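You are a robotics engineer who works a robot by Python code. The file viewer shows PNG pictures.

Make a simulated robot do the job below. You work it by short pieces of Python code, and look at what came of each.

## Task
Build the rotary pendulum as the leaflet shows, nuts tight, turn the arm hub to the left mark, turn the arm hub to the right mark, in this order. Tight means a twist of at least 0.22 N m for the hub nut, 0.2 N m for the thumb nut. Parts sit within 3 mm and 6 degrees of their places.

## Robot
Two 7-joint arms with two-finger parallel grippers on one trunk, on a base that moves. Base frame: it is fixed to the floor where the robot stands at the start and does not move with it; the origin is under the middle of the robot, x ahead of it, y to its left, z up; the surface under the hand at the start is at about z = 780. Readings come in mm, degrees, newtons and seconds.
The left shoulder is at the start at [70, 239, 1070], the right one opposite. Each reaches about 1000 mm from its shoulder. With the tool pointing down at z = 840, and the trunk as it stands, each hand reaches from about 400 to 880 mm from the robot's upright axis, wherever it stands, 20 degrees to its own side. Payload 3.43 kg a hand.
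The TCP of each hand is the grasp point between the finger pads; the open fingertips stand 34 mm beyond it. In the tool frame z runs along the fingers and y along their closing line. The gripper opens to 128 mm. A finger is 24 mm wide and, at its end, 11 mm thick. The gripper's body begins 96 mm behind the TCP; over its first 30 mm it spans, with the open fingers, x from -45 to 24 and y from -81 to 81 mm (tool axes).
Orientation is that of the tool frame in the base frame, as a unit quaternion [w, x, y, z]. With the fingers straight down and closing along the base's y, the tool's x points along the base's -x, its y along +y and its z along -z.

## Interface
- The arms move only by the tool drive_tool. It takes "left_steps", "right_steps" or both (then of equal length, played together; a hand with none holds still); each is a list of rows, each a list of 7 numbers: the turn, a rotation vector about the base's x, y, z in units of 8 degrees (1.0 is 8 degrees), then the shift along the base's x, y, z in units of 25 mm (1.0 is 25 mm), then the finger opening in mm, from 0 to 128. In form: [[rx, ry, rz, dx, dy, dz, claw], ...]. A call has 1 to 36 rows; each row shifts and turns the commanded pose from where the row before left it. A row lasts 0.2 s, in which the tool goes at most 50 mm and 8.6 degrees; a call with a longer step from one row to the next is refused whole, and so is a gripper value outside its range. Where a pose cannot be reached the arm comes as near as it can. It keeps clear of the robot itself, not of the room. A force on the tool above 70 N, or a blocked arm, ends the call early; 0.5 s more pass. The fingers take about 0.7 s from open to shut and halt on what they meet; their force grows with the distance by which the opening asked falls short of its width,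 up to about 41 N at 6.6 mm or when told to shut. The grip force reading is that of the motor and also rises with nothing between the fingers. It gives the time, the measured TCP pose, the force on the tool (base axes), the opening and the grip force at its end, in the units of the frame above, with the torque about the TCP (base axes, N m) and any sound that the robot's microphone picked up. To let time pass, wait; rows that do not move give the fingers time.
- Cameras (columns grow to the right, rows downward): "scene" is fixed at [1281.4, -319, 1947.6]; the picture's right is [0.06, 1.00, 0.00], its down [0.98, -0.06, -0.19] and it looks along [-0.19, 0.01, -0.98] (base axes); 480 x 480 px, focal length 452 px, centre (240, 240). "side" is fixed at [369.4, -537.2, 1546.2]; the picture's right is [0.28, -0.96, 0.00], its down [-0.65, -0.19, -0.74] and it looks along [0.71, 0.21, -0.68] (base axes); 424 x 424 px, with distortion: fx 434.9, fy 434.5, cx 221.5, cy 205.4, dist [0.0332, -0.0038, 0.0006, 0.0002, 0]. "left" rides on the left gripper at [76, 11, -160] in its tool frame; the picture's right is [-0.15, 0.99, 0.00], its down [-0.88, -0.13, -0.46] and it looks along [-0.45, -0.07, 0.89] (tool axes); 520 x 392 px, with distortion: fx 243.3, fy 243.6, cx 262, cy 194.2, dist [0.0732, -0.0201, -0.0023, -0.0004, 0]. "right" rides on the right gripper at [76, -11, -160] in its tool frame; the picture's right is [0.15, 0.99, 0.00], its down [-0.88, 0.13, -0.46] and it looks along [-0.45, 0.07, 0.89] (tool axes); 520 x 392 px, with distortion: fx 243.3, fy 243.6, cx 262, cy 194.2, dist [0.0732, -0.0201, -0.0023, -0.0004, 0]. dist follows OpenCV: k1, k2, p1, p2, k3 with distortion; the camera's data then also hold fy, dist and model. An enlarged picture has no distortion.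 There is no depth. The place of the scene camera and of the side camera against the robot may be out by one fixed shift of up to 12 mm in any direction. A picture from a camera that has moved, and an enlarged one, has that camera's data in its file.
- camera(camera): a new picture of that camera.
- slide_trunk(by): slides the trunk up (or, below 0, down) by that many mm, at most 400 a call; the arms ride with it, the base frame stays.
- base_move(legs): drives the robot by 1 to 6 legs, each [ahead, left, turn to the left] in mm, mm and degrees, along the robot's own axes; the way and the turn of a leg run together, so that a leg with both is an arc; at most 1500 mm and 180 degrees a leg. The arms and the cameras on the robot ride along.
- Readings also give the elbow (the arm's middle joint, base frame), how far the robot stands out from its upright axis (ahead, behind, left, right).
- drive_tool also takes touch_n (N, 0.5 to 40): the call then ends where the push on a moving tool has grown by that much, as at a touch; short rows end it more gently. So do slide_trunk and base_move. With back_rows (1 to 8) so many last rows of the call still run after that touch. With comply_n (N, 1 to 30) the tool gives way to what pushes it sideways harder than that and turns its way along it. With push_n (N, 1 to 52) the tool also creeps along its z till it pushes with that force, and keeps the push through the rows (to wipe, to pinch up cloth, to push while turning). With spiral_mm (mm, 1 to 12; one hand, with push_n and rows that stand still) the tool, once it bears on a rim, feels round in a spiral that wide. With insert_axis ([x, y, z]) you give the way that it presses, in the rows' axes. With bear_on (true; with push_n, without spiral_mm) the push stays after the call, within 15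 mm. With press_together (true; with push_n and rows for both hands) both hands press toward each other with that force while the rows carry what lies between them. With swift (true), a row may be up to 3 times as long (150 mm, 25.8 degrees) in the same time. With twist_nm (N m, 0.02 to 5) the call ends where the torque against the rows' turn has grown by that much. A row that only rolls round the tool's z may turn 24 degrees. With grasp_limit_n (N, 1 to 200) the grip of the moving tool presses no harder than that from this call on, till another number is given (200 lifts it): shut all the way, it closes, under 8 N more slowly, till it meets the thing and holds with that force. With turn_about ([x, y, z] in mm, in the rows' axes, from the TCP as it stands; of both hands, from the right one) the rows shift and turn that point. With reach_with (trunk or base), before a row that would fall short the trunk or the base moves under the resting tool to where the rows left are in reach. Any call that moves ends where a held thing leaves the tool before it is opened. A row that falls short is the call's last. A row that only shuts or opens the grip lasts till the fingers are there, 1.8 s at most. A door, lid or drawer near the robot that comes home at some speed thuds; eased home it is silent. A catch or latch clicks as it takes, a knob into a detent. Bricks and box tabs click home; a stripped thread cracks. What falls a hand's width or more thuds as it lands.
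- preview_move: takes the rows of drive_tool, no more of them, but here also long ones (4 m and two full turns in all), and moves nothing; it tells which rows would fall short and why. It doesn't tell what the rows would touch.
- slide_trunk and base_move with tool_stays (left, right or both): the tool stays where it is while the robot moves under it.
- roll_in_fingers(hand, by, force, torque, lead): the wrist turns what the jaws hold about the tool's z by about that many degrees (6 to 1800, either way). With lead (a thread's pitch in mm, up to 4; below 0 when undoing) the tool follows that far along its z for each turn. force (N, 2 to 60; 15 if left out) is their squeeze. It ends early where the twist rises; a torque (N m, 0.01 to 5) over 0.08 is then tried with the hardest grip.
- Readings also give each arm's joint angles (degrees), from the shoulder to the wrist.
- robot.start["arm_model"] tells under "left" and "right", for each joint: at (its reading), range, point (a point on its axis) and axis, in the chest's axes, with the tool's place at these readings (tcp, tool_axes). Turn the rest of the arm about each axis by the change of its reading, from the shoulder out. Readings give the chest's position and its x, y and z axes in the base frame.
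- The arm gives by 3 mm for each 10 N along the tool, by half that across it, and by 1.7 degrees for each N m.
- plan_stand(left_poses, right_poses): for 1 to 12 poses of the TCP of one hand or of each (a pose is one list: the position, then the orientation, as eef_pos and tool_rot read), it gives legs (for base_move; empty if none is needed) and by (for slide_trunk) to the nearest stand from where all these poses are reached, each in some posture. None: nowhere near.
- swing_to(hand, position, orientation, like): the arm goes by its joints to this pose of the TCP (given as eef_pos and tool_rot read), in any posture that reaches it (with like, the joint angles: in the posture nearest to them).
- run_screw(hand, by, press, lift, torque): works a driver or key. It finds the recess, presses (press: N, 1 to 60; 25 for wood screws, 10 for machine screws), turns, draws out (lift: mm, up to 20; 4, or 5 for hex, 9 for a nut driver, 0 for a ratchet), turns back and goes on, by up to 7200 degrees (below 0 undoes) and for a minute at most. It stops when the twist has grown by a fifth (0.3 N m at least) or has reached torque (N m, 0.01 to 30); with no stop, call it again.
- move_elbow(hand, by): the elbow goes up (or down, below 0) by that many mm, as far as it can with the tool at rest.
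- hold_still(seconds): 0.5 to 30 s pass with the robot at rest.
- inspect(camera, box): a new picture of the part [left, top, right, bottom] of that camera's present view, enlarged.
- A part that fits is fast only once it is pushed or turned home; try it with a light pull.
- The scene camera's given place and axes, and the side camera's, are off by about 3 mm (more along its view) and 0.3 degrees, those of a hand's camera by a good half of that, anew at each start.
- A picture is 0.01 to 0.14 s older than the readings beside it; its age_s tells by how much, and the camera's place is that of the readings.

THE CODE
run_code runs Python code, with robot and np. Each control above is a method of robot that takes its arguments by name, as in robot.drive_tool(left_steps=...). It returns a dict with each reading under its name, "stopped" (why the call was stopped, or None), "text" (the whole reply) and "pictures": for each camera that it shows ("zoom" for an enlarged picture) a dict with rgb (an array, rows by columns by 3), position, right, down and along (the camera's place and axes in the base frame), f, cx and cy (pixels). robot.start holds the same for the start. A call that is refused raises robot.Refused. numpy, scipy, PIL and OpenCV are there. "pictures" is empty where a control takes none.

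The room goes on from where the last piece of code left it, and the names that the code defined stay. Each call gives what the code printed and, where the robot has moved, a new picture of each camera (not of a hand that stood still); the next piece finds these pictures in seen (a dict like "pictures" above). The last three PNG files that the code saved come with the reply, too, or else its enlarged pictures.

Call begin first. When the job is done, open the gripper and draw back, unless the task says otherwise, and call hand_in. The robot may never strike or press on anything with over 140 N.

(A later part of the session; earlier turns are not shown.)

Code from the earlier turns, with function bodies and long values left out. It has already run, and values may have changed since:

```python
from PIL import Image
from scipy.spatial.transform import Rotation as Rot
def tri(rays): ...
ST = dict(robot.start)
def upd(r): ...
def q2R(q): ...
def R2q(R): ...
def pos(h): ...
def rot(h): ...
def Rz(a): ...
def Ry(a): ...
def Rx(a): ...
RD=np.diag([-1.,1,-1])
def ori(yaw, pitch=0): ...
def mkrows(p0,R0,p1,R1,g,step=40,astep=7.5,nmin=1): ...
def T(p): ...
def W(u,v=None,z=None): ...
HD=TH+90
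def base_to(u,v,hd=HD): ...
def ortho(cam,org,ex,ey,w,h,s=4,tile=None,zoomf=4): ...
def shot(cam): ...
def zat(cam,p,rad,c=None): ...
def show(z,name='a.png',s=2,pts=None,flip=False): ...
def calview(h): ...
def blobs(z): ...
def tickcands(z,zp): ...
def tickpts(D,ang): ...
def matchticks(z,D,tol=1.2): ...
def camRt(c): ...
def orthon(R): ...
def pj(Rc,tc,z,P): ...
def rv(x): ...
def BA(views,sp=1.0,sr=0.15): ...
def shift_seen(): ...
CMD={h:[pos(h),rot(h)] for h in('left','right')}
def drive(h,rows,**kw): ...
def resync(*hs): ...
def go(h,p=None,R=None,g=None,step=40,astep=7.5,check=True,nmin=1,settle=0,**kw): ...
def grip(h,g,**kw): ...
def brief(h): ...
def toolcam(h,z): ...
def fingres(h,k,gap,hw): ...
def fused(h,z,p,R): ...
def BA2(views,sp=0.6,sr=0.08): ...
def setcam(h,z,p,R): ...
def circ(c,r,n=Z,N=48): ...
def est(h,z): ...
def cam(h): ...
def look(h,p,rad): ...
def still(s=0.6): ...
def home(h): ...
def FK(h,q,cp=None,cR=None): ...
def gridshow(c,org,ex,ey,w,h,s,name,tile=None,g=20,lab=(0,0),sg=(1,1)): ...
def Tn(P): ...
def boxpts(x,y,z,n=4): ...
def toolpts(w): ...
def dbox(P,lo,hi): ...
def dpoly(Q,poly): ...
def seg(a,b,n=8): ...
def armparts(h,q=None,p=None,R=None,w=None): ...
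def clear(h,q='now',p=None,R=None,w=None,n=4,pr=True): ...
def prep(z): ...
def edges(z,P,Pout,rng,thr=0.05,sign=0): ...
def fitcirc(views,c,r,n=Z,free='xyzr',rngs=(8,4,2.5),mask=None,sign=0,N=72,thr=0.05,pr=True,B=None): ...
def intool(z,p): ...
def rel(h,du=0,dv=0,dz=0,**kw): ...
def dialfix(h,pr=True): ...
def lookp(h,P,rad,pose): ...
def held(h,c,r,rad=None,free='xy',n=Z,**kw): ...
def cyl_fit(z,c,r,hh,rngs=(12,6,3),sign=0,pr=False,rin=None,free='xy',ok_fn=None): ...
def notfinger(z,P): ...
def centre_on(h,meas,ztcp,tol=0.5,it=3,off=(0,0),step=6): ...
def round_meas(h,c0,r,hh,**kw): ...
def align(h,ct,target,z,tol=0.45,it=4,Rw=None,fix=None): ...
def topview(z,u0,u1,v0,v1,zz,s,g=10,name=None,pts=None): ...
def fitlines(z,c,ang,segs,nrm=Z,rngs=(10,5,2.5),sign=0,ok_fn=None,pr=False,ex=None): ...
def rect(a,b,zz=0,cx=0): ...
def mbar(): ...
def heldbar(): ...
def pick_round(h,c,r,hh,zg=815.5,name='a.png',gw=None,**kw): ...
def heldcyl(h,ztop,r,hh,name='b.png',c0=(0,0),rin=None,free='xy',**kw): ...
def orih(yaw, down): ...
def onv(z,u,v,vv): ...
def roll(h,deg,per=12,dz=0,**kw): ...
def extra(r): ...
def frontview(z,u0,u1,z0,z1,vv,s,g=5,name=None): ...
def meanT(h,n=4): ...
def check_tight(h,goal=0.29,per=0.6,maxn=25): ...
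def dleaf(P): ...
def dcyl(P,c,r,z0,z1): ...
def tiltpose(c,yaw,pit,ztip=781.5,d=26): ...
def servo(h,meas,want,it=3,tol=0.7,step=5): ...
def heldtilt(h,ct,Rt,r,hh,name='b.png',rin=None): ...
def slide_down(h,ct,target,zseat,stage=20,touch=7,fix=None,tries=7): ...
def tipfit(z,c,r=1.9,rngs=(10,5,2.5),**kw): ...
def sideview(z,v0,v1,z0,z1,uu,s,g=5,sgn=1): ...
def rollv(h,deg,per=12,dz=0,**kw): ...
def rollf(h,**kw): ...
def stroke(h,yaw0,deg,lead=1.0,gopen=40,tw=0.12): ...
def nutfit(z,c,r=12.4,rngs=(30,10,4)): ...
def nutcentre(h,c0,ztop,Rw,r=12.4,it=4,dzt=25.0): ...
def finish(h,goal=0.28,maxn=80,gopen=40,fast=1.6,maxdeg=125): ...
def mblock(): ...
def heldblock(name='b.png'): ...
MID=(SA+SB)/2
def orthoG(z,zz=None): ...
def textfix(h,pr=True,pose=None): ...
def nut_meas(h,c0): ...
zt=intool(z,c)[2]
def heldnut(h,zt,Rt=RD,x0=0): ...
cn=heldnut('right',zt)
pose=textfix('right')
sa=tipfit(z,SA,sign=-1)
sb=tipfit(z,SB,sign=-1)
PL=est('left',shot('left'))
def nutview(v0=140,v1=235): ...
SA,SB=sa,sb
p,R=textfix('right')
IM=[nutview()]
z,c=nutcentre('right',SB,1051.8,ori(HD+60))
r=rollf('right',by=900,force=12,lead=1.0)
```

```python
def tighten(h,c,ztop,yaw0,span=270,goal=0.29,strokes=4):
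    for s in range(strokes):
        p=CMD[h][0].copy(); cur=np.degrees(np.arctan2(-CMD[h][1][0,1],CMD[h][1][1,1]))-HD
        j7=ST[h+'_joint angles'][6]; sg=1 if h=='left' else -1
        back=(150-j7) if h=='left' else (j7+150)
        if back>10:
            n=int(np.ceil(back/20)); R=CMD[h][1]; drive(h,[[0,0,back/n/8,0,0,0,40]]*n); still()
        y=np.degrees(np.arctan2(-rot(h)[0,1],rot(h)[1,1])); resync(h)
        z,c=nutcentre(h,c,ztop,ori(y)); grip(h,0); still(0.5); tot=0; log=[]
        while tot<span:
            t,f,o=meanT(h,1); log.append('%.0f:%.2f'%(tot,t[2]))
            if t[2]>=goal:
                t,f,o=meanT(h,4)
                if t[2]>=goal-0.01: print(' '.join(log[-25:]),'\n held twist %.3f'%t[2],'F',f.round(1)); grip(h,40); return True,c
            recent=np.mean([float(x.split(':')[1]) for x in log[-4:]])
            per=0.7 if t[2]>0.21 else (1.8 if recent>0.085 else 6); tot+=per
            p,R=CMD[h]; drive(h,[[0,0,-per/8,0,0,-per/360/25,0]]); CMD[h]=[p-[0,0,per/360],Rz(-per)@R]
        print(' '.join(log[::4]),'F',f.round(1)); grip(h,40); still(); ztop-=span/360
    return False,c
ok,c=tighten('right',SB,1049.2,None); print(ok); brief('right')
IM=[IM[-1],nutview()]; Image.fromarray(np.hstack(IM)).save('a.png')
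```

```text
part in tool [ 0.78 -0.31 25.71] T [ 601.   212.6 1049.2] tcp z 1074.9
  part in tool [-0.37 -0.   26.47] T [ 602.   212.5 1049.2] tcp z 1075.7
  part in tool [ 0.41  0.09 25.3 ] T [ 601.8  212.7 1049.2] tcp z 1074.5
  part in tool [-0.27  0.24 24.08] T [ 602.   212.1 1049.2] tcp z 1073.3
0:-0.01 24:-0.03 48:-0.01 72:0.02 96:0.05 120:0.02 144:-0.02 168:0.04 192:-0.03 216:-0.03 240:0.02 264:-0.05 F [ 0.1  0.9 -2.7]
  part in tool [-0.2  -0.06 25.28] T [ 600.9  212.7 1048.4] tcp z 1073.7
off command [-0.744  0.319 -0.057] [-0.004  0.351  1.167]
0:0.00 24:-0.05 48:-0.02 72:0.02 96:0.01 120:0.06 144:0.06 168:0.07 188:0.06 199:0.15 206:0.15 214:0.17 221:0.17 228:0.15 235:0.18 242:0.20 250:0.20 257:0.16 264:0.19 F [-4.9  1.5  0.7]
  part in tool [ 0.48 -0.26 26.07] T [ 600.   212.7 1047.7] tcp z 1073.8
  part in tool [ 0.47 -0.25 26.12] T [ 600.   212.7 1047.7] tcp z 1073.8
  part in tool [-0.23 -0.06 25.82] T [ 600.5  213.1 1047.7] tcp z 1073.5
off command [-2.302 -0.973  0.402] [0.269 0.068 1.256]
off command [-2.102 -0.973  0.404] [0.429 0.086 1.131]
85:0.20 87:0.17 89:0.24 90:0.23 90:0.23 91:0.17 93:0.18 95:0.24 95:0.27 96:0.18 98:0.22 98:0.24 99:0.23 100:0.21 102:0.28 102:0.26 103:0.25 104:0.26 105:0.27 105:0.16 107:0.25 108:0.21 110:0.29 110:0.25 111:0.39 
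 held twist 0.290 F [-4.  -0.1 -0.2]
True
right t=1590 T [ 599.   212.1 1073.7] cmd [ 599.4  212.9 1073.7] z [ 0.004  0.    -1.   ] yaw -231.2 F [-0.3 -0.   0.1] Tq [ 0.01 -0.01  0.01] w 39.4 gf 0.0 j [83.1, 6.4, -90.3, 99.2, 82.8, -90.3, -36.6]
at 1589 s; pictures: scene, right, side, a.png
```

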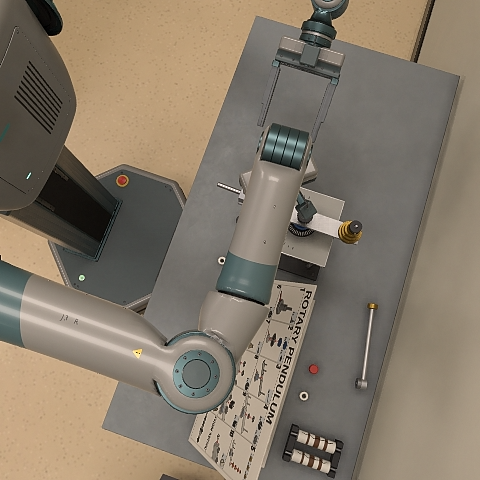

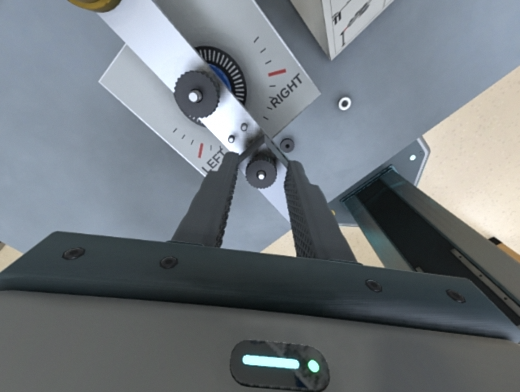

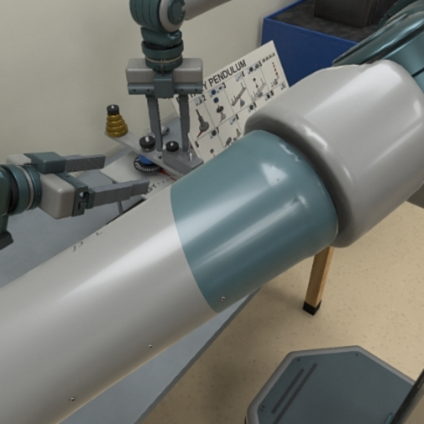

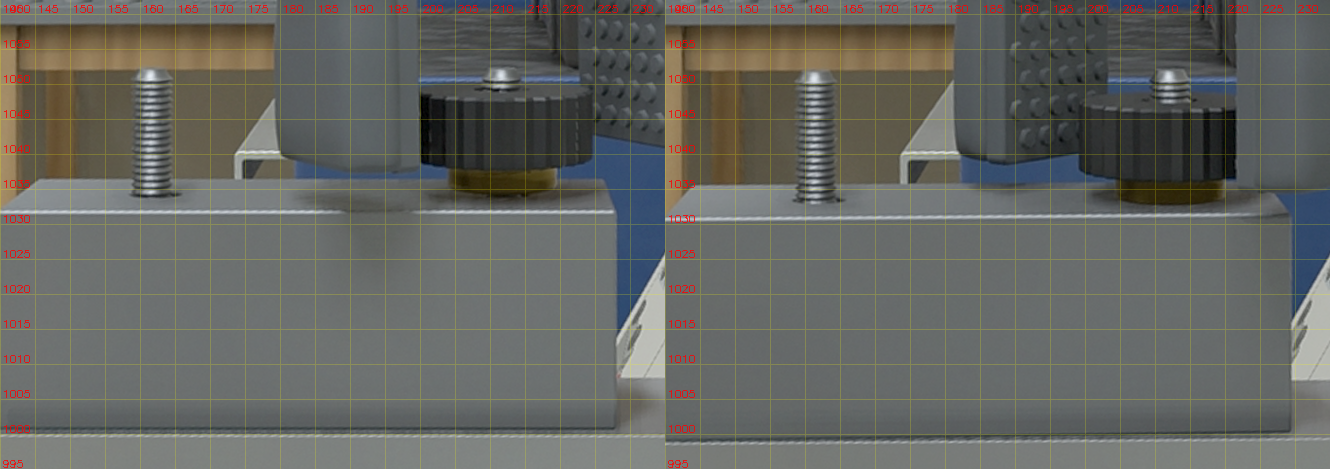

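```python
def retighten(h,c,ztop,yaw,goal=0.36,maxdeg=40,per=0.8):
    resync(h); z,c=nutcentre(h,c,ztop,ori(HD+yaw),dzt=25.5); grip(h,0); still(0.5); tot=0; log=[]
    while tot<maxdeg:
        t,f,o=meanT(h,2); log.append('%.0f:%.2f'%(tot,t[2]))
        if t[2]>=goal:
            t,f,o=meanT(h,4)
            if t[2]>=goal-0.02: print(' '.join(log),'\n held twist %.3f'%t[2],'F',f.round(1)); grip(h,40); return True,c
        tot+=per; p,R=CMD[h]; drive(h,[[0,0,-per/8,0,0,0,0]]); CMD[h]=[p,Rz(-per)@R]
    print(' '.join(log),'F',f.round(1)); grip(h,40); return False,c
ok,c=retighten('right',c,1047.5,110); print(ok); brief('right')
IM=[IM[-1],nutview()]; Image.fromarray(np.hstack(IM)).save('a.png')
```

```text
part in tool [-1.06 -0.42 25.96] T [ 598.2  213.4 1047.5] tcp z 1073.5
  part in tool [-0.19  0.71 26.79] T [ 598.6  212.  1047.5] tcp z 1074.3
  part in tool [-0.67 -0.87 25.76] T [ 598.1  212.7 1047.5] tcp z 1073.3
  part in tool [ 0.    0.71 25.96] T [ 598.1  212.2 1047.5] tcp z 1073.5
  part in tool [-0.41  0.17 25.97] T [ 598.1  212.3 1047.5] tcp z 1073.5
0:-0.06 1:0.11 2:0.27 2:0.28 3:0.35 4:0.36 5:0.32 6:0.33 6:0.37 7:0.22 8:0.28 9:0.41 10:0.30 10:0.30 11:0.33 12:0.35 13:0.31 14:0.27 14:0.30 15:0.25 16:0.24 17:0.23 18:0.24 18:0.21 19:0.20 20:0.21 21:0.18 22:0.23 22:0.32 23:0.39 
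 held twist 0.350 F [-3.2  4.5  0.3]
True
right t=1654 T [ 599.1  213.6 1073.5] cmd [ 598.4  212.4 1073.3] z [ 0.  0. -1.] yaw 87.4 F [ 0.2 -0.8 -0.4] Tq [ 0.02  0.04 -0.02] w 40.2 gf 0.1 j [81.3, 6.4, -88.6, 99.3, 81.4, -91.7, 4.6]
at 1654 s; pictures: scene, right, side, a.png
```

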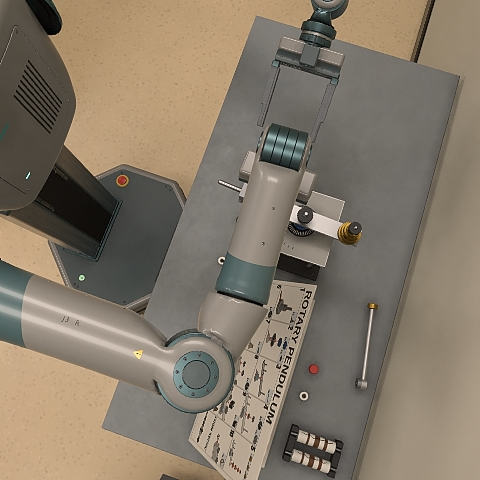

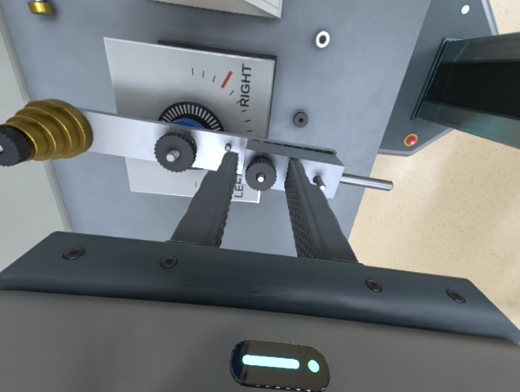

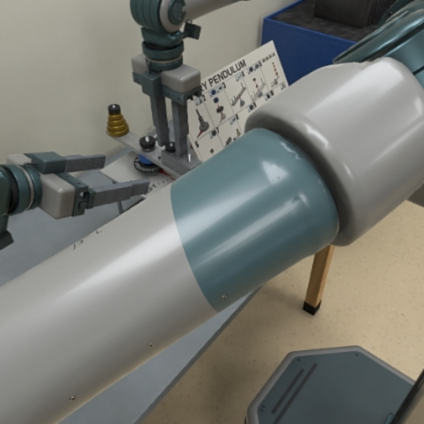

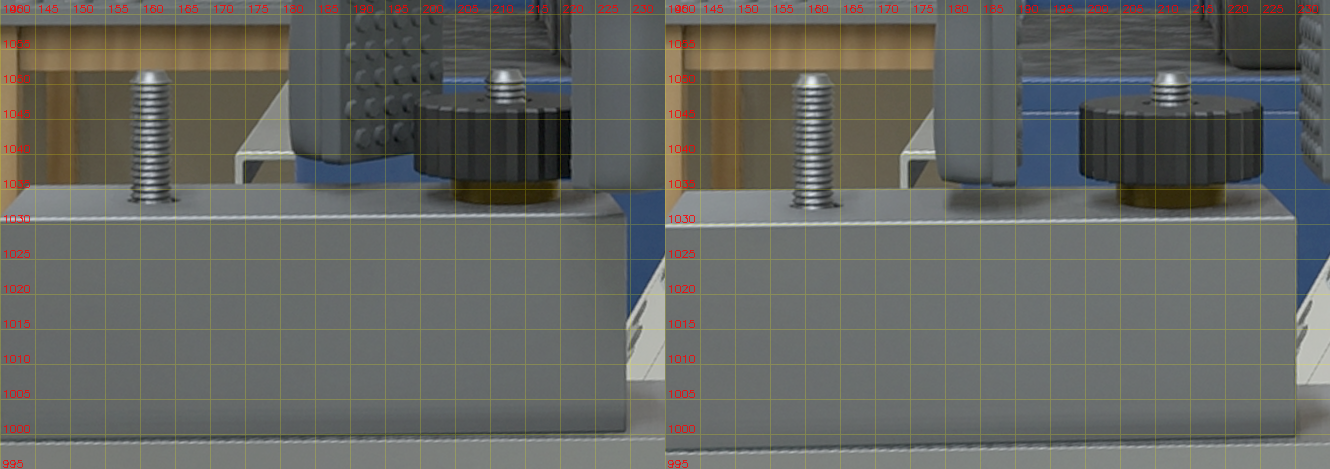

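```python
import inspect as _i
resync('right')
rel('right',dz=75,step=10)
brief('right')
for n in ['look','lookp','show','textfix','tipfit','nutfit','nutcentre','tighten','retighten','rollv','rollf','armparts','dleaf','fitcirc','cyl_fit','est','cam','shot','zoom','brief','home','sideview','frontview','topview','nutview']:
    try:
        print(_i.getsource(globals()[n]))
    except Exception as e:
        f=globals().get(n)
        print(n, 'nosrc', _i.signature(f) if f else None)
```

```text
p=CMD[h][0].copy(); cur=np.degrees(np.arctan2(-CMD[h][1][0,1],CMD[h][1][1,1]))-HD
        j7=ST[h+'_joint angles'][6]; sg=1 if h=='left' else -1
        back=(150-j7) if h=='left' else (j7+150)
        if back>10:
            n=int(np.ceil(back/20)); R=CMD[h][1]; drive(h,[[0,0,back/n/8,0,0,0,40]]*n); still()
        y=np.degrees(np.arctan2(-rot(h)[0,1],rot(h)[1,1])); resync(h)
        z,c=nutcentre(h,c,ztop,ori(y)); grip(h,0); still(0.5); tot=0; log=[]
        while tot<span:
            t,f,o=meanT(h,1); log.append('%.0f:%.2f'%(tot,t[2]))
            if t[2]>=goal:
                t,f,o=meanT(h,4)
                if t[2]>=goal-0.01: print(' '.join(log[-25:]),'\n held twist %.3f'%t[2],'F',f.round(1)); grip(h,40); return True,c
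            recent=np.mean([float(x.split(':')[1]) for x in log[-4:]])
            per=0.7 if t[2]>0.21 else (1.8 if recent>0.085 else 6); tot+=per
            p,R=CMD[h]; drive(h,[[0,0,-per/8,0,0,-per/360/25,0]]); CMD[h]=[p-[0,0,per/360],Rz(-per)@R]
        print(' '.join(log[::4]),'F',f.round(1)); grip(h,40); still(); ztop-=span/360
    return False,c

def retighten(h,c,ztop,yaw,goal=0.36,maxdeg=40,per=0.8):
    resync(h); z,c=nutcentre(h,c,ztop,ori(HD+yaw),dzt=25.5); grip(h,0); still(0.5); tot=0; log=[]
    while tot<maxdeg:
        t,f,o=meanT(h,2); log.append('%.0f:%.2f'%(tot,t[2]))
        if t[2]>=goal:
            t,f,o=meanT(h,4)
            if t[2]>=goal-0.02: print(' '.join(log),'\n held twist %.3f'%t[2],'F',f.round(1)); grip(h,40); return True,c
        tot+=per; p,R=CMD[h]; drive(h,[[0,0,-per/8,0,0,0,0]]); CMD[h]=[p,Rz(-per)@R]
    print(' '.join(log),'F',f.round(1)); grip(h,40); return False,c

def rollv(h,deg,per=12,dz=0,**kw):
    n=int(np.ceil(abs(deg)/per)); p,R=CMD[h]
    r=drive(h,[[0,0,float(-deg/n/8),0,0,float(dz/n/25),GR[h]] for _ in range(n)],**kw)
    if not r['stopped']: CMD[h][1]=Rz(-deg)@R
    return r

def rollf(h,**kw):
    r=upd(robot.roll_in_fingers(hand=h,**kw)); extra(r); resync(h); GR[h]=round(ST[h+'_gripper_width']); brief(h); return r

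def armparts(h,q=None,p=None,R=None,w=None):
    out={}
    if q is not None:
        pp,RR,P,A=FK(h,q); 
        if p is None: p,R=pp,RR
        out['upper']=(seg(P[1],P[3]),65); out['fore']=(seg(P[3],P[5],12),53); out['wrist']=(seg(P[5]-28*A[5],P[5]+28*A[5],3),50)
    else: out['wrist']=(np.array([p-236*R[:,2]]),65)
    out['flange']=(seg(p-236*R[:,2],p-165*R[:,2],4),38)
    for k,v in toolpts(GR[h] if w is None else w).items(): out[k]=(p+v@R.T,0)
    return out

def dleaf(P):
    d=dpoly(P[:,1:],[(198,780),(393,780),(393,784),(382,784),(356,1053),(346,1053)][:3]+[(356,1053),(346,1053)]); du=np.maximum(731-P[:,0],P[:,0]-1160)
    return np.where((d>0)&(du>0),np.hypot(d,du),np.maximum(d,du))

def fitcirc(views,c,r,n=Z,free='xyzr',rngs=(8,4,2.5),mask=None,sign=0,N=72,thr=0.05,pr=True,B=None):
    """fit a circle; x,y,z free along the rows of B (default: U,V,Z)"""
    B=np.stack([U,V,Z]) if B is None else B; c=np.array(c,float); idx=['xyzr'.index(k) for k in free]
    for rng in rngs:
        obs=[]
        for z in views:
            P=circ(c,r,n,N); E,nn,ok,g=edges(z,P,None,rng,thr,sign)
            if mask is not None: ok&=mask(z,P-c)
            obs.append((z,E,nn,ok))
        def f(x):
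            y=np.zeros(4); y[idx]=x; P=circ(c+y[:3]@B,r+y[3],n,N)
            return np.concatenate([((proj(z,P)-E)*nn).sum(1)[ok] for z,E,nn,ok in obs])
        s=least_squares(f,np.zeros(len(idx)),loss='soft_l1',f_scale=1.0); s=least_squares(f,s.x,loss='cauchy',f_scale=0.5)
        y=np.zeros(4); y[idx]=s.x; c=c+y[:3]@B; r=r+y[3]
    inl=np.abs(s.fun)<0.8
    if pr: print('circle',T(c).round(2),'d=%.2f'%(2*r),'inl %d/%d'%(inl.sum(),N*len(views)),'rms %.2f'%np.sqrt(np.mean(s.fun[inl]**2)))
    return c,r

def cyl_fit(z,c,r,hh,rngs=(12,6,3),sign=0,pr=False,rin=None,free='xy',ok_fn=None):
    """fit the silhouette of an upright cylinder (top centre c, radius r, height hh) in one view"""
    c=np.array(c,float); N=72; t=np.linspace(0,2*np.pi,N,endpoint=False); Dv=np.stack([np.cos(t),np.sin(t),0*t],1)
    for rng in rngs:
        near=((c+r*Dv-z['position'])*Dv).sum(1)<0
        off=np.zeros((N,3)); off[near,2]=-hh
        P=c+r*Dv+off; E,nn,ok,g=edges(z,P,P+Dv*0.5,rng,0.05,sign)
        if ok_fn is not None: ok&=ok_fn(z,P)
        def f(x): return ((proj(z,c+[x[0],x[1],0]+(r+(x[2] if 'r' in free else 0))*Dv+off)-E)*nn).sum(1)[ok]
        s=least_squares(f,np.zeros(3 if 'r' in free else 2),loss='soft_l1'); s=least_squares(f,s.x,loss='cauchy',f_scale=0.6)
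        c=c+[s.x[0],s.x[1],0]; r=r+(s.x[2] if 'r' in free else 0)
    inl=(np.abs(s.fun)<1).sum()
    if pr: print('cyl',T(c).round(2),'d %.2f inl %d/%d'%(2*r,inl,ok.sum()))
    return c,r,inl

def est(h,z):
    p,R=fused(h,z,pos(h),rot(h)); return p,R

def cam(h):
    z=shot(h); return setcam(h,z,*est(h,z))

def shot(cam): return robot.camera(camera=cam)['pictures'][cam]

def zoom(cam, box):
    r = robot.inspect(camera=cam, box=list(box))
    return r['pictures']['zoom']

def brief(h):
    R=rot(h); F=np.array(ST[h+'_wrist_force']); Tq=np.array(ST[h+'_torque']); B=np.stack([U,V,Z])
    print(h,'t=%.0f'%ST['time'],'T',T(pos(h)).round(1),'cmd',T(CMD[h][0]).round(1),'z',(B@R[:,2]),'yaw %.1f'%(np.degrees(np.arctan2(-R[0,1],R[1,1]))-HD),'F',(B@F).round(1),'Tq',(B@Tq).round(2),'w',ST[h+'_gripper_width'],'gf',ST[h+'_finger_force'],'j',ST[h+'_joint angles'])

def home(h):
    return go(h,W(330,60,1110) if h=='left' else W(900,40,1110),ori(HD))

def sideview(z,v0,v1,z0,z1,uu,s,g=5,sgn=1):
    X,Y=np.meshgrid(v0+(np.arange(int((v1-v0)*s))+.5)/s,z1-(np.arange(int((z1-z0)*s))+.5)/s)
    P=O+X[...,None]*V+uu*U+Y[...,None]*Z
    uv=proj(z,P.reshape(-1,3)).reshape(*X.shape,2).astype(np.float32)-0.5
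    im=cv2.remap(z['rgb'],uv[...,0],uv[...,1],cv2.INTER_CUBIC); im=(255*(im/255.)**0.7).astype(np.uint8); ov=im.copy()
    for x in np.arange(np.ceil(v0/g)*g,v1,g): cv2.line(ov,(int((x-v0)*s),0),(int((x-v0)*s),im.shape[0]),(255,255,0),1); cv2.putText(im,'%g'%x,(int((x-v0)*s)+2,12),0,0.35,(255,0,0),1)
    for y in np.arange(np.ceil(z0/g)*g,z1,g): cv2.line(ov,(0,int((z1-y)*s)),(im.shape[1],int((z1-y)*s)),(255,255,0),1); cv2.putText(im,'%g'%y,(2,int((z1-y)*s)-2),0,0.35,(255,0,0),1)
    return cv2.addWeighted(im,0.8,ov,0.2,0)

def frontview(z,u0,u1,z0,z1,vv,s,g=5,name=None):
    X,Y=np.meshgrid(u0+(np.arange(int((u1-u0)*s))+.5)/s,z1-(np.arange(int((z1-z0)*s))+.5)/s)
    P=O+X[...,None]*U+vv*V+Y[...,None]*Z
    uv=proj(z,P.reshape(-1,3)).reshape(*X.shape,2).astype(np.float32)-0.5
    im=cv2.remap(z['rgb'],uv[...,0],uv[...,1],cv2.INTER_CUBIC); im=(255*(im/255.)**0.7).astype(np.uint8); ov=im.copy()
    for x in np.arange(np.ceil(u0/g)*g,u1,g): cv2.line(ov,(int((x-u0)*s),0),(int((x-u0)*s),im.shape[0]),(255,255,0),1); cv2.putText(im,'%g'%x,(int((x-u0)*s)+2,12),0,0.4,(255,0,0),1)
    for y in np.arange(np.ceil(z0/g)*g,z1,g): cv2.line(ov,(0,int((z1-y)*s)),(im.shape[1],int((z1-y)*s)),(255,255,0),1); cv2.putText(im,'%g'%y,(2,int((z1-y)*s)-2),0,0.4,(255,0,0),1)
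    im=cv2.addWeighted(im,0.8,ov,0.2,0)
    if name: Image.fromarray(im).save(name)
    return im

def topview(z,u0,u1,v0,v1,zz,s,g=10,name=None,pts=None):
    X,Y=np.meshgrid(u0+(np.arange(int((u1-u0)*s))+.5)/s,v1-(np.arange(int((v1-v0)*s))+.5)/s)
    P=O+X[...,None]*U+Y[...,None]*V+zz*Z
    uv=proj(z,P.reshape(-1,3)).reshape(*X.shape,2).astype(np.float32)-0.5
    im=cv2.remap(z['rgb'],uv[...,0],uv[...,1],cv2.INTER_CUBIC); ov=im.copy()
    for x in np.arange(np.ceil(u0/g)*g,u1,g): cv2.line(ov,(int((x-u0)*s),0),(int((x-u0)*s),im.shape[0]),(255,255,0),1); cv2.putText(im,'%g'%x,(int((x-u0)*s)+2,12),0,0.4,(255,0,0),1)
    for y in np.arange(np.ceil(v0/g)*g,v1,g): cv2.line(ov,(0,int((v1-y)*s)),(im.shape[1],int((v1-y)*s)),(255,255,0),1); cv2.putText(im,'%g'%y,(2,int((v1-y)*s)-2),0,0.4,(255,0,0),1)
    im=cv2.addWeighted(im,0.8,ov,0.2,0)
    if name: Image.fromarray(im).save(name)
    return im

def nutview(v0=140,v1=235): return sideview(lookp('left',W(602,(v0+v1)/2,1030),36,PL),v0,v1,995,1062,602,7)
at 1656 s; pictures: scene, right, side
```

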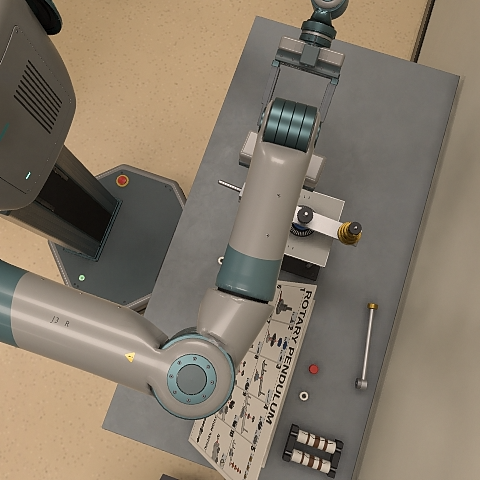

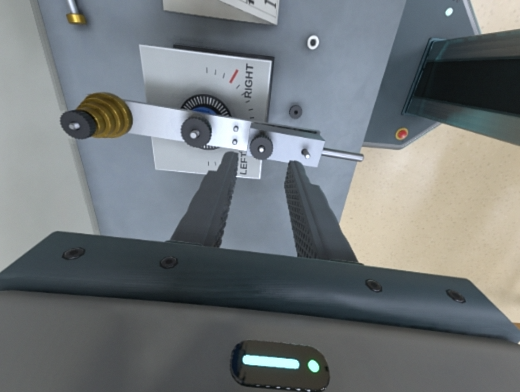

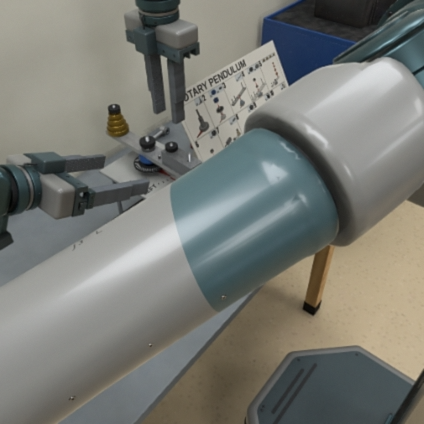

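```python
brief('right');brief('left')
```

```text
right t=1656 T [ 598.7  211.4 1147.5] cmd [ 599.   213.  1148.2] z [ 0.    -0.002 -1.   ] yaw 86.9 F [-0.   0.1  0.1] Tq [-0.   -0.02  0.  ] w 40.2 gf 0.2 j [86.8, 6.0, -83.5, 99.8, 87.7, -96.5, 5.9]
left t=1656 T [ 430.7  196.2 1084.8] cmd [ 429.9  195.2 1084.8] z [ 0.906 -0.004 -0.423] yaw -90.2 F [-0.9 -0.5 -0.6] Tq [-0.02  0.02 -0.02] w 99.9 gf 0.1 j [45.7, 69.7, -63.1, 107.3, 137.8, -53.0, -83.7]
at 1656 s; pictures: none, as the robot has not moved
```

```python
def prev(h,p,R,g=40,p0=None):
    p0,R0=CMD[h]
    rows=mkrows(p0,R0,np.array(p,float),R,g,1e9,1e9,12)
    return robot.preview_move(**{h+'_steps':rows})['text']
c=W(600,144,788)
for yaw in (30,45,60,75,90):
    for pit in (20,25,30,35):
        p,R=tiltpose(c,yaw,pit)
        res=[x for x in clear('right',None,p,R,45,pr=False) if x[2]!='table' or x[1]!='fing']
        print(yaw,pit,T(p).round(0),res[:3])
for yaw in (45,60,90):
    p,R=tiltpose(c,yaw,28); print(yaw,prev('right',p,R)[:300])
print(prev('right',W(690,70,818),ori(HD+45))[:300])
```

```text
30 20 [605. 135. 818.] [(-25, 'wrist', 'blk'), (-6, 'flange', 'blk'), (21, 'wrist', 'bar')]
30 25 [607. 132. 817.] [(-8, 'wrist', 'blk'), (8, 'flange', 'blk'), (37, 'box', 'bar')]
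30 30 [608. 130. 817.] [(12, 'wrist', 'blk'), (25, 'flange', 'blk'), (41, 'fing', 'stand')]
30 35 [610. 127. 816.] [(32, 'wrist', 'blk'), (43, 'fing', 'stand'), (44, 'flange', 'blk')]
45 20 [608. 136. 818.] [(-10, 'wrist', 'blk'), (8, 'flange', 'blk'), (14, 'body', 'stand')]
45 25 [610. 134. 817.] [(6, 'wrist', 'blk'), (22, 'body', 'stand'), (22, 'flange', 'blk')]
45 30 [612. 132. 817.] [(25, 'wrist', 'blk'), (29, 'body', 'stand'), (33, 'fing', 'stand')]
45 35 [614. 130. 816.] [(34, 'fing', 'stand'), (37, 'body', 'stand'), (44, 'wrist', 'blk')]
60 20 [609. 139. 818.] [(-2, 'body', 'stand'), (4, 'wrist', 'blk'), (14, 'flange', 'bar')]
60 25 [612. 137. 817.] [(3, 'body', 'stand'), (22, 'wrist', 'blk'), (25, 'fing', 'stand')]
60 30 [614. 136. 817.] [(8, 'body', 'stand'), (26, 'fing', 'stand'), (41, 'wrist', 'blk')]
60 35 [617. 134. 816.] [(13, 'body', 'stand'), (28, 'fing', 'stand'), (57, 'box', 'bar')]
75 20 [610. 141. 818.] [(-14, 'body', 'stand'), (5, 'wrist', 'blk'), (13, 'flange', 'bar')]
75 25 [613. 140. 817.] [(-12, 'body', 'stand'), (22, 'fing', 'stand'), (27, 'wrist', 'blk')]
75 30 [616. 140. 817.] [(-9, 'body', 'stand'), (23, 'fing', 'stand'), (43, 'box', 'bar')]
75 35 [619. 139. 816.] [(-6, 'body', 'stand'), (23, 'fing', 'stand'), (47, 'body', 'leaf')]
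90 20 [611. 144. 818.] [(-21, 'body', 'stand'), (5, 'wrist', 'blk'), (13, 'flange', 'bar')]
90 25 [614. 144. 817.] [(-21, 'body', 'stand'), (21, 'fing', 'stand'), (25, 'flange', 'stand')]
90 30 [617. 144. 817.] [(-21, 'body', 'stand'), (21, 'fing', 'stand'), (26, 'flange', 'stand')]
90 35 [620. 144. 816.] [(-21, 'body', 'stand'), (21, 'fing', 'stand'), (32, 'flange', 'stand')]
45 every row is in reach
60 every row is in reach
90 every row is in reach
every row is in reach
at 1656 s; pictures: scene, side
```

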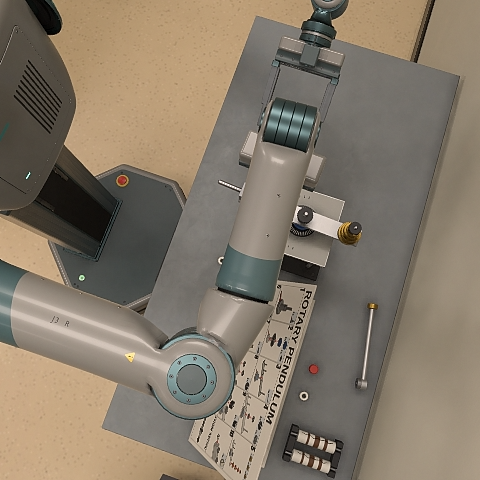

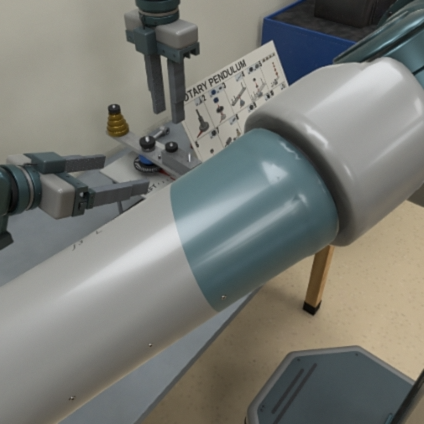

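```python
def pathclear(h,wps,w=None,n=10,skip=(('fing','table'),)):
    p0,R0=CMD[h]; worst=[]
    for p1,R1 in wps:
        rvv=Rot.from_matrix(R1@R0.T).as_rotvec(); best=None
        for s in np.linspace(0,1,n+1):
            p=p0+(np.array(p1)-p0)*s; R=Rot.from_rotvec(rvv*s).as_matrix()@R0
            r=[x for x in clear(h,None,p,R,w,pr=False) if (x[1],x[2]) not in skip][0]
            if best is None or r[0]<best[0]: best=r+(round(float(s),1),)
        worst.append(best); p0,R0=np.array(p1,float),R1
    print('path',worst); return min(x[0] for x in worst)
Rn=ori(HD+45,32)
pn,_=tiltpose(W(600,144,788),45,32)
wps=[(W(710,50,1147),ori(HD+45,15)),(W(690,55,900),Rn),(W(640,104,852),Rn)]
if pathclear('right',wps,45)>15:
    for p,R in wps: go('right',p,R,g=45,step=25); clear('right')
    still(); brief('right')
    z=look('right',W(600,144,793),24); c=nutfit(z,W(600,144,793)); print(T(c)); show(z,'a.png',pts=[circ(c,12.4)])
```

```text
path [(76, 'fing', 'blk', 0.1), (65, 'fing', 'blk', 0.5), (46, 'box', 'blk', 1.0)]
Traceback (most recent call last):
  File "code104", line 15, in <module>
    for p,R in wps: go('right',p,R,g=45,step=25); clear('right')
                    ~~^^^^^^^^^^^^^^^^^^^^^^^^^^
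  File "code19", line 24, in go
    if 'every row is in reach' not in t: raise RuntimeError('preview: '+t)
                                         ^^^^^^^^^^^^^^^^^^^^^^^^^^^^^^^^^
RuntimeError: preview: right hand would fall short: row 8 (row 8: joint 4 at its end (1 is at the shoulder); short by 14.0 mm and 3.0 degrees; the last pose is in reach with the trunk moved by -100.0 mm; with reach_with the robot looks for a place from which the rows are in reach)
at 1656 s; pictures: scene, side
```

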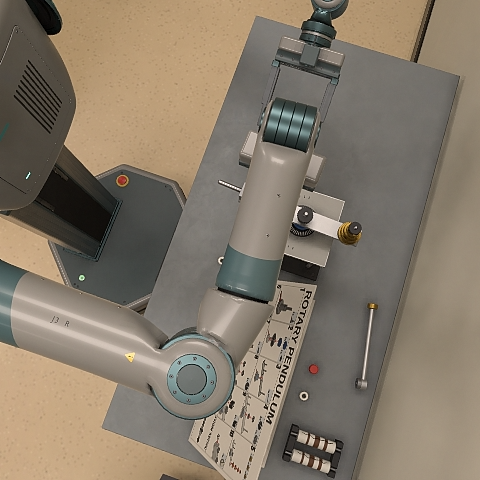

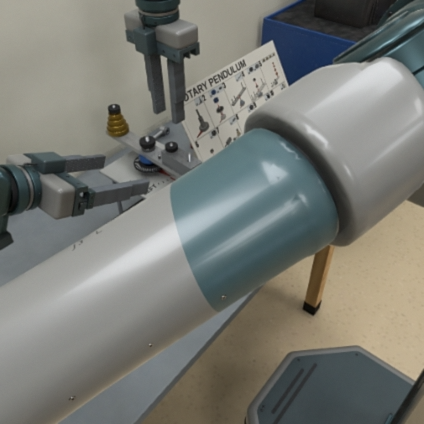

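```python
base_to(678,-405); resync(); brief('right'); brief('left')
go('left',W(430,175,1084),ori(HD-90,65),settle=2); clear('left')
if pathclear('right',wps,45)>15:
    for p,R in wps: go('right',p,R,g=45,step=25); clear('right')
    still(); brief('right')
    z=look('right',W(600,144,793),24); c=nutfit(z,W(600,144,793)); print(T(c)); show(z,'a.png',pts=[circ(c,12.4)])
```

```text
base [ 682.47  -404.886    0.   ] 67.2 None
right t=1658 T [ 598.4  114.5 1146.4] cmd [ 598.4  114.5 1146.4] z [-0.002 -0.002 -1.   ] yaw 86.4 F [ 0.8 -0.3  0.5] Tq [ 0.   -0.01 -0.01] w 40.2 gf 0.1 j [86.7, 6.1, -83.5, 99.9, 87.5, -96.5, 6.4]
left t=1658 T [ 431.    99.3 1082.9] cmd [ 431.    99.3 1082.9] z [ 0.906 -0.004 -0.422] yaw -90.1 F [-0.5  0.1 -0.1] Tq [-0.02  0.   -0.02] w 99.9 gf 0.1 j [45.7, 69.7, -63.1, 107.2, 137.8, -53.0, -83.7]
left clear [(138, 'fing', 'stand'), (139, 'fing', 'blk'), (150, 'fing', 'bar'), (155, 'fing', 'shaft')]
path [(75, 'fing', 'blk', 0.0), (65, 'fing', 'blk', 0.5), (46, 'box', 'blk', 1.0)]
right clear [(135, 'fing', 'blk'), (160, 'fing', 'bar'), (217, 'body', 'blk'), (222, 'fing', 'stand')]
right clear [(90, 'box', 'blk'), (102, 'fing', 'table'), (103, 'body', 'blk'), (113, 'fing', 'blk')]
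right clear [(43, 'box', 'blk'), (53, 'fing', 'table'), (60, 'fing', 'stand'), (60, 'flange', 'blk')]
right t=1666 T [637.7 104.6 852.7] cmd [639.5 104.1 852.2] z [-0.371  0.376 -0.849] yaw 44.9 F [ 1.  -1.   0.1] Tq [-0.    0.01  0.01] w 45.3 gf 0.1 j [52.0, 23.0, -95.4, 108.3, 25.0, -61.4, 52.0]
[599.552 145.585 793.   ]
at 1666 s; pictures: scene, right, left, side, a.png
```

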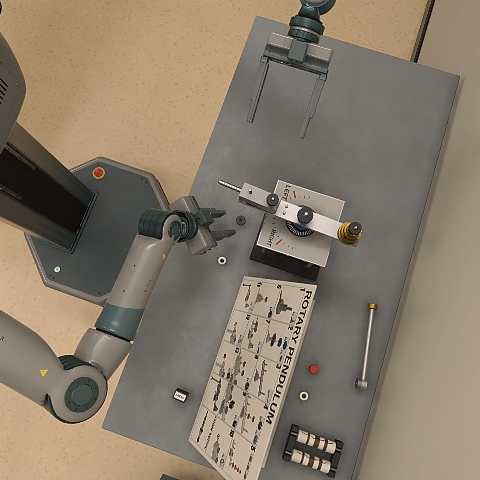

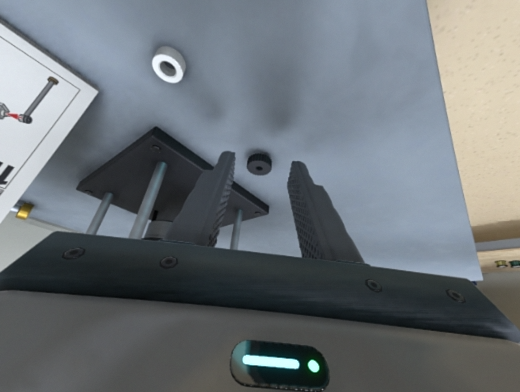

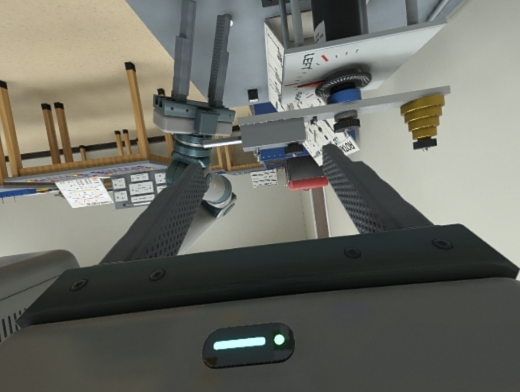

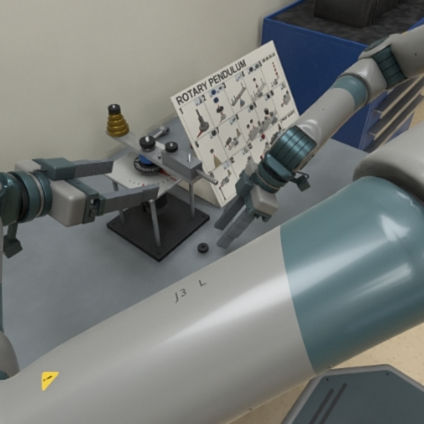

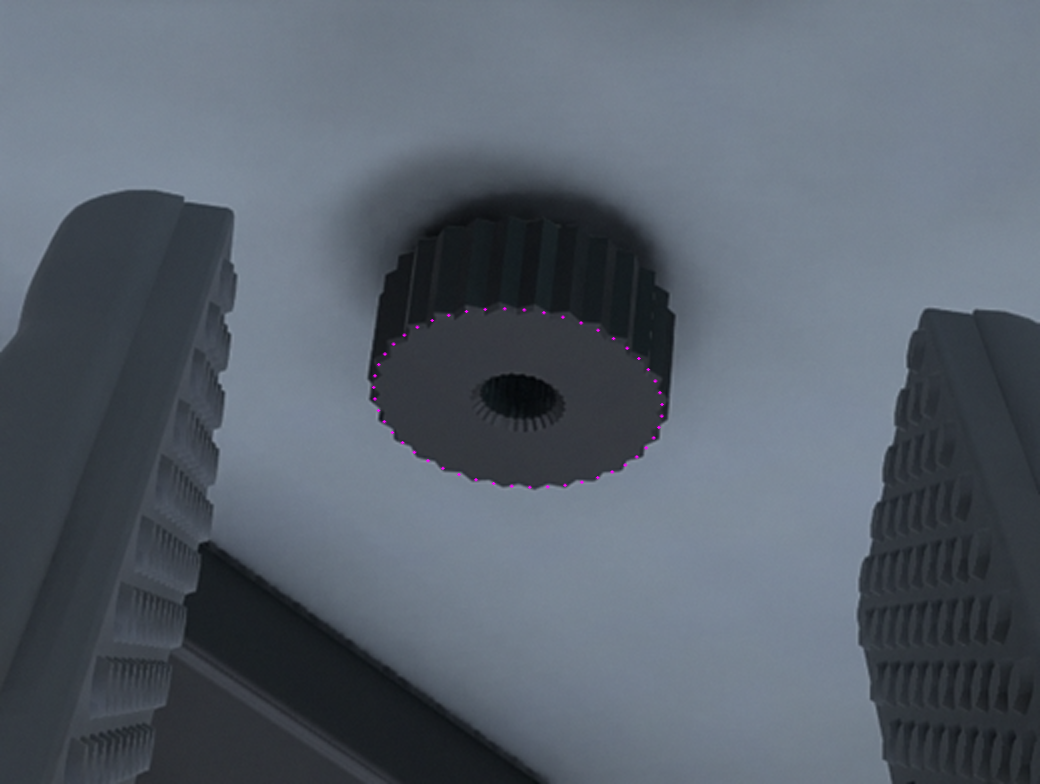

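```python
fw=Rz(HD+45)@np.array([1,0,0.])
def wantn(c,dz=0): return tiltpose(c-[0,0,5]+4.5*fw,45,32,ztip=782+dz)[0]
m=nut_meas('right',c)
go('right',wantn(c)-14*Rn[:,2],Rn,g=42,step=10,touch_n=5,settle=2); still()
z,c=m(); print(T(c))
z,c=servo('right',m,wantn,it=2,tol=1.0)
show(z,'a.png',pts=[circ(c,12.4)]); clear('right',n=5); brief('right')
```

```text
[599.47  144.984 793.   ]
  part [599.5 145.  793. ] tcp err [ -5.2    5.63 -12.31]
  part [600.3 144.7 793. ] tcp err [0.33 0.12 1.31]
  part [601.  145.4 793. ] tcp err [ 0.01 -0.04 -0.07]
right clear [(18, 'fing', 'table'), (29, 'body', 'stand'), (31, 'fing', 'stand'), (36, 'wrist', 'blk'), (39, 'fore', 'blk')]
right t=1672 T [610.7 134.4 816.7] cmd [610.  135.2 817.7] z [-0.369  0.376 -0.85 ] yaw 44.8 F [0.4 0.7 0.4] Tq [-0.02  0.02 -0.04] w 42.2 gf 0.1 j [51.4, 17.6, -95.7, 96.7, 26.2, -55.7, 49.3]
at 1672 s; pictures: scene, right, side, a.png
```

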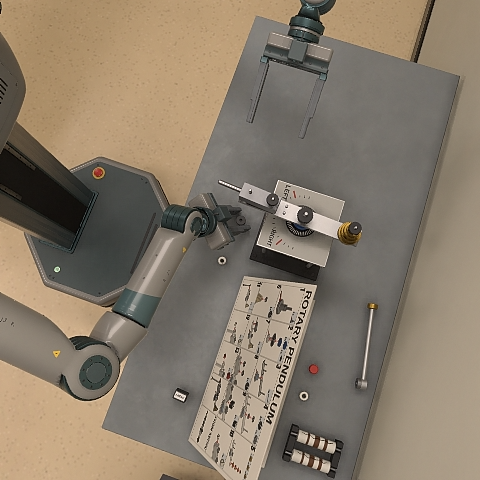

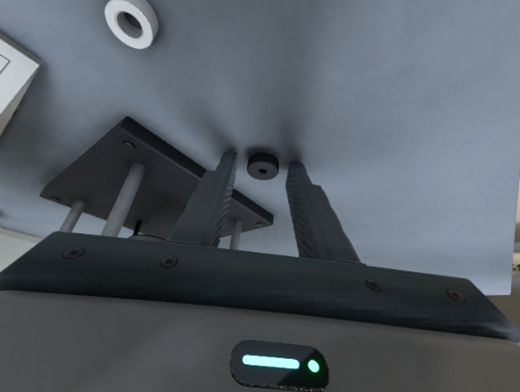

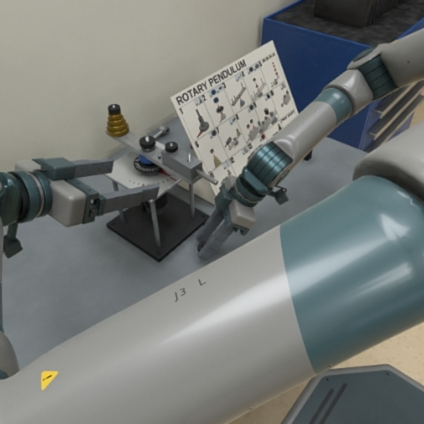

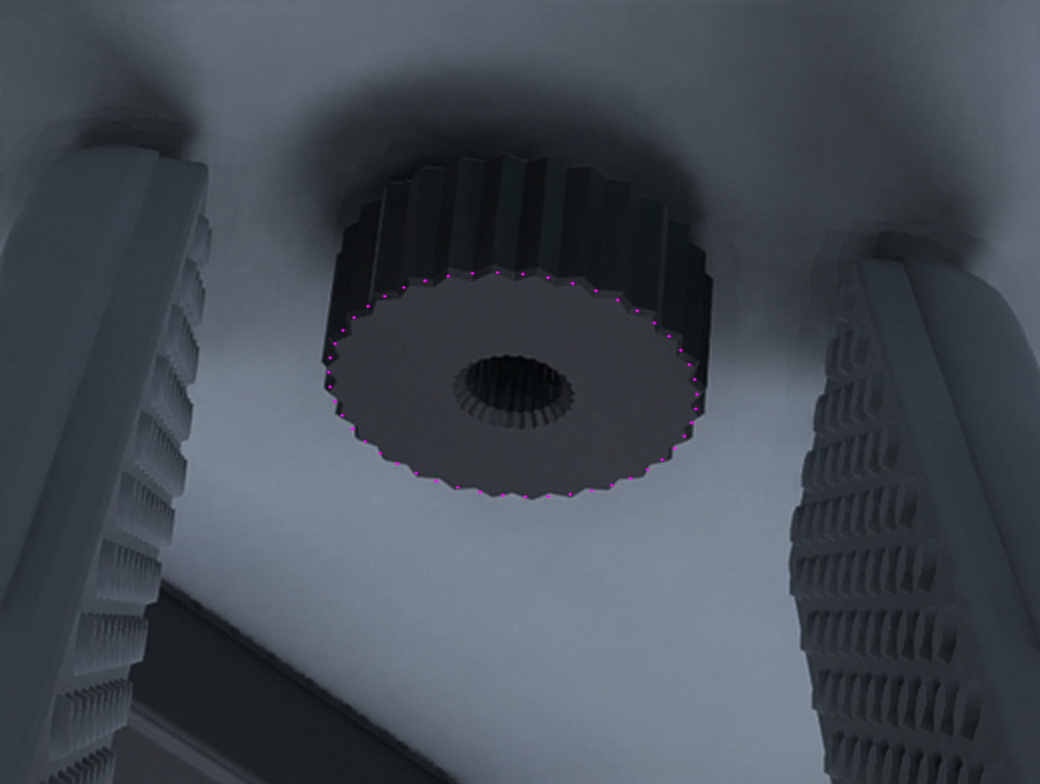

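```python
grip('right',0,grasp_limit_n=200); still(0.5); brief('right')
z0=CMD['right'][0][2]
rel('right',dz=5,step=3); brief('right')
rel('right',du=85,dv=-75,step=15,settle=2,touch_n=8); brief('right')
go('right',CMD['right'][0]+[0,0,-8],step=1,touch_n=2.5,check=False); brief('right')
z=look('right',W(686,70,793),24); c=nutfit(z,W(686,70,793)); print(T(c)); show(z,'a.png',pts=[circ(c,12.4)])
```

```text
right t=1673 T [609.8 133.6 819.1] cmd [610.2 135.  817.5] z [-0.374  0.382 -0.845] yaw 44.9 F [0.2 0.1 0.6] Tq [-0.05  0.01  0.01] w 24.5 gf 41.4 j [51.2, 17.7, -95.7, 96.9, 25.6, -55.7, 49.5]
right t=1674 T [610.7 136.  821.8] cmd [610.3 135.3 822.4] z [-0.371  0.382 -0.846] yaw 44.8 F [0.5 0.5 0. ] Tq [0.01 0.03 0.01] w 24.5 gf 41.2 j [51.4, 17.9, -95.5, 97.4, 25.9, -56.1, 49.5]
right t=1679 T [695.9  59.3 824.4] cmd [695.5  60.  822.9] z [-0.371  0.383 -0.846] yaw 44.8 F [ 0.3 -0.5 -0.3] Tq [ 0.01 -0.05  0.01] w 24.5 gf 41.6 j [46.6, 30.8, -96.9, 114.0, 17.4, -59.4, 53.1]
STOPPED: stopped in row 8 (right hand): the force on the tool changed by as much as was asked; the commanded pose now lies on the row's line, as far along as the tool got
right t=1682 T [695.2  60.  816.6] cmd [695.2  60.  816.6] z [-0.374  0.382 -0.845] yaw 44.9 F [ 0.5 -0.5  0. ] Tq [-0.   -0.02 -0.01] w 24.5 gf 40.6 j [46.8, 30.3, -98.0, 112.9, 16.8, -58.5, 54.0]
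[685.674  69.139 793.   ]
at 1681 s; pictures: scene, right, side, a.png
```

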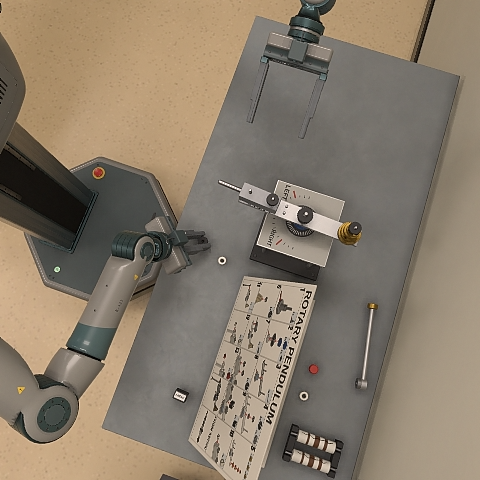

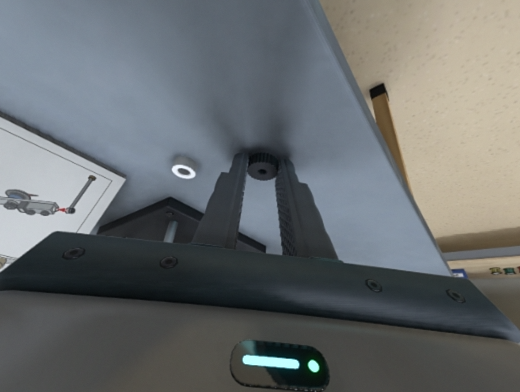

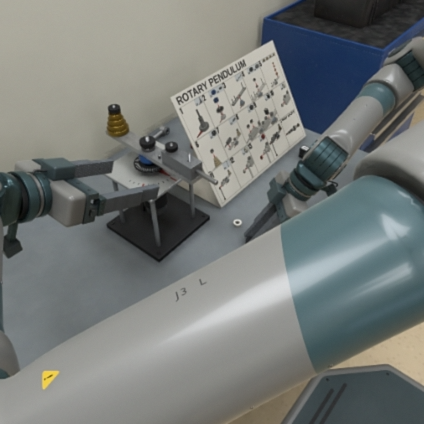

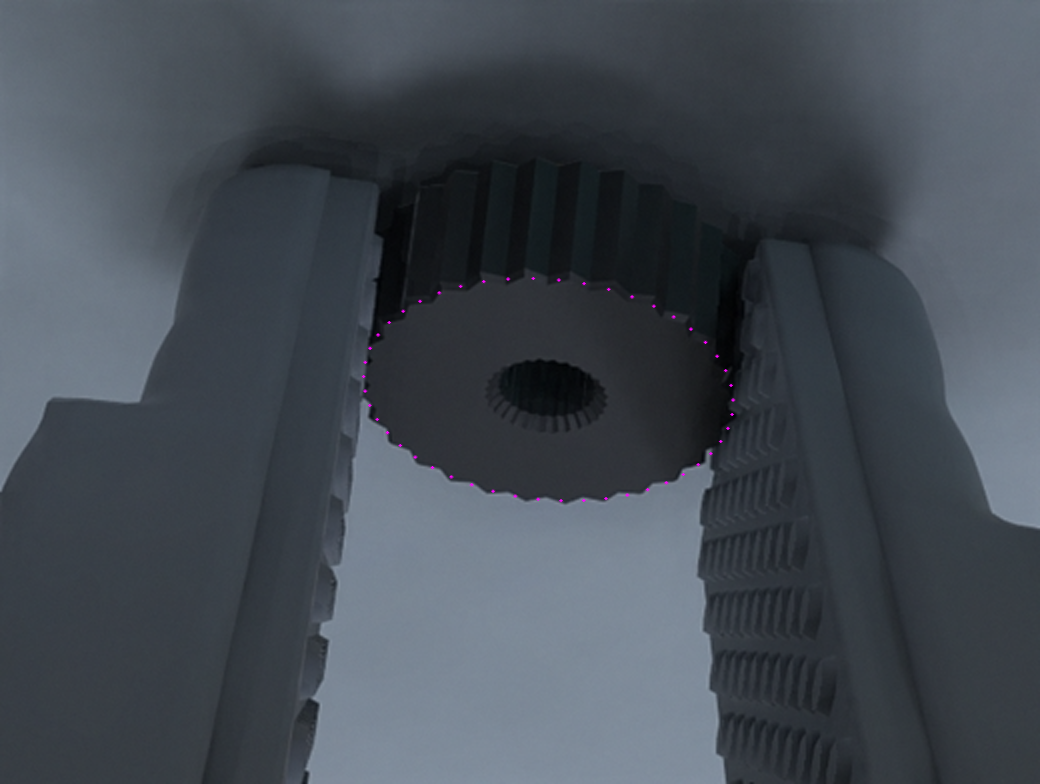

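```python
grip('right',42); rel('right',dz=25,step=8)
Rv=ori(HD+45)
wps=[(W(686,69,846),Rv)]
pathclear('right',wps+[(W(686,69,818),Rv)],42)
go('right',*wps[0],settle=2); still()
m=nut_meas('right',c)
z,c=centre_on('right',m,828,it=1,tol=1.0)
z,c=centre_on('right',m,818,tol=0.4,step=4)
show(z,'a.png',pts=[circ(c,12.4)]); clear('right',n=5); brief('right')
```

```text
path [(28, 'wrist', 'blk', 1.0), (15, 'wrist', 'blk', 1.0)]
  part in tool [-1.18 -0.27 52.52] T [686.3  69.3 793. ] tcp z 845.5
  part in tool [ 0.46  0.02 35.58] T [685.8  70.1 793. ] tcp z 828.6
  part in tool [ 0.45  0.02 35.58] T [685.8  70.1 793. ] tcp z 828.6
  part in tool [-0.08 -0.03 25.06] T [685.3  68.8 793. ] tcp z 818.1
right clear [(23, 'fing', 'table'), (28, 'fore', 'blk'), (30, 'wrist', 'blk'), (36, 'flange', 'blk'), (45, 'wrist', 'bar')]
right t=1689 T [685.2  68.7 818.5] cmd [685.8  69.6 818.2] z [ 0.002 -0.009 -1.   ] yaw 44.8 F [-0.   0.9 -0.2] Tq [0.01 0.02 0.01] w 42.5 gf 0.0 j [58.9, 16.0, -99.2, 96.8, 57.5, -77.5, 41.5]
at 1689 s; pictures: scene, right, side, a.png
```

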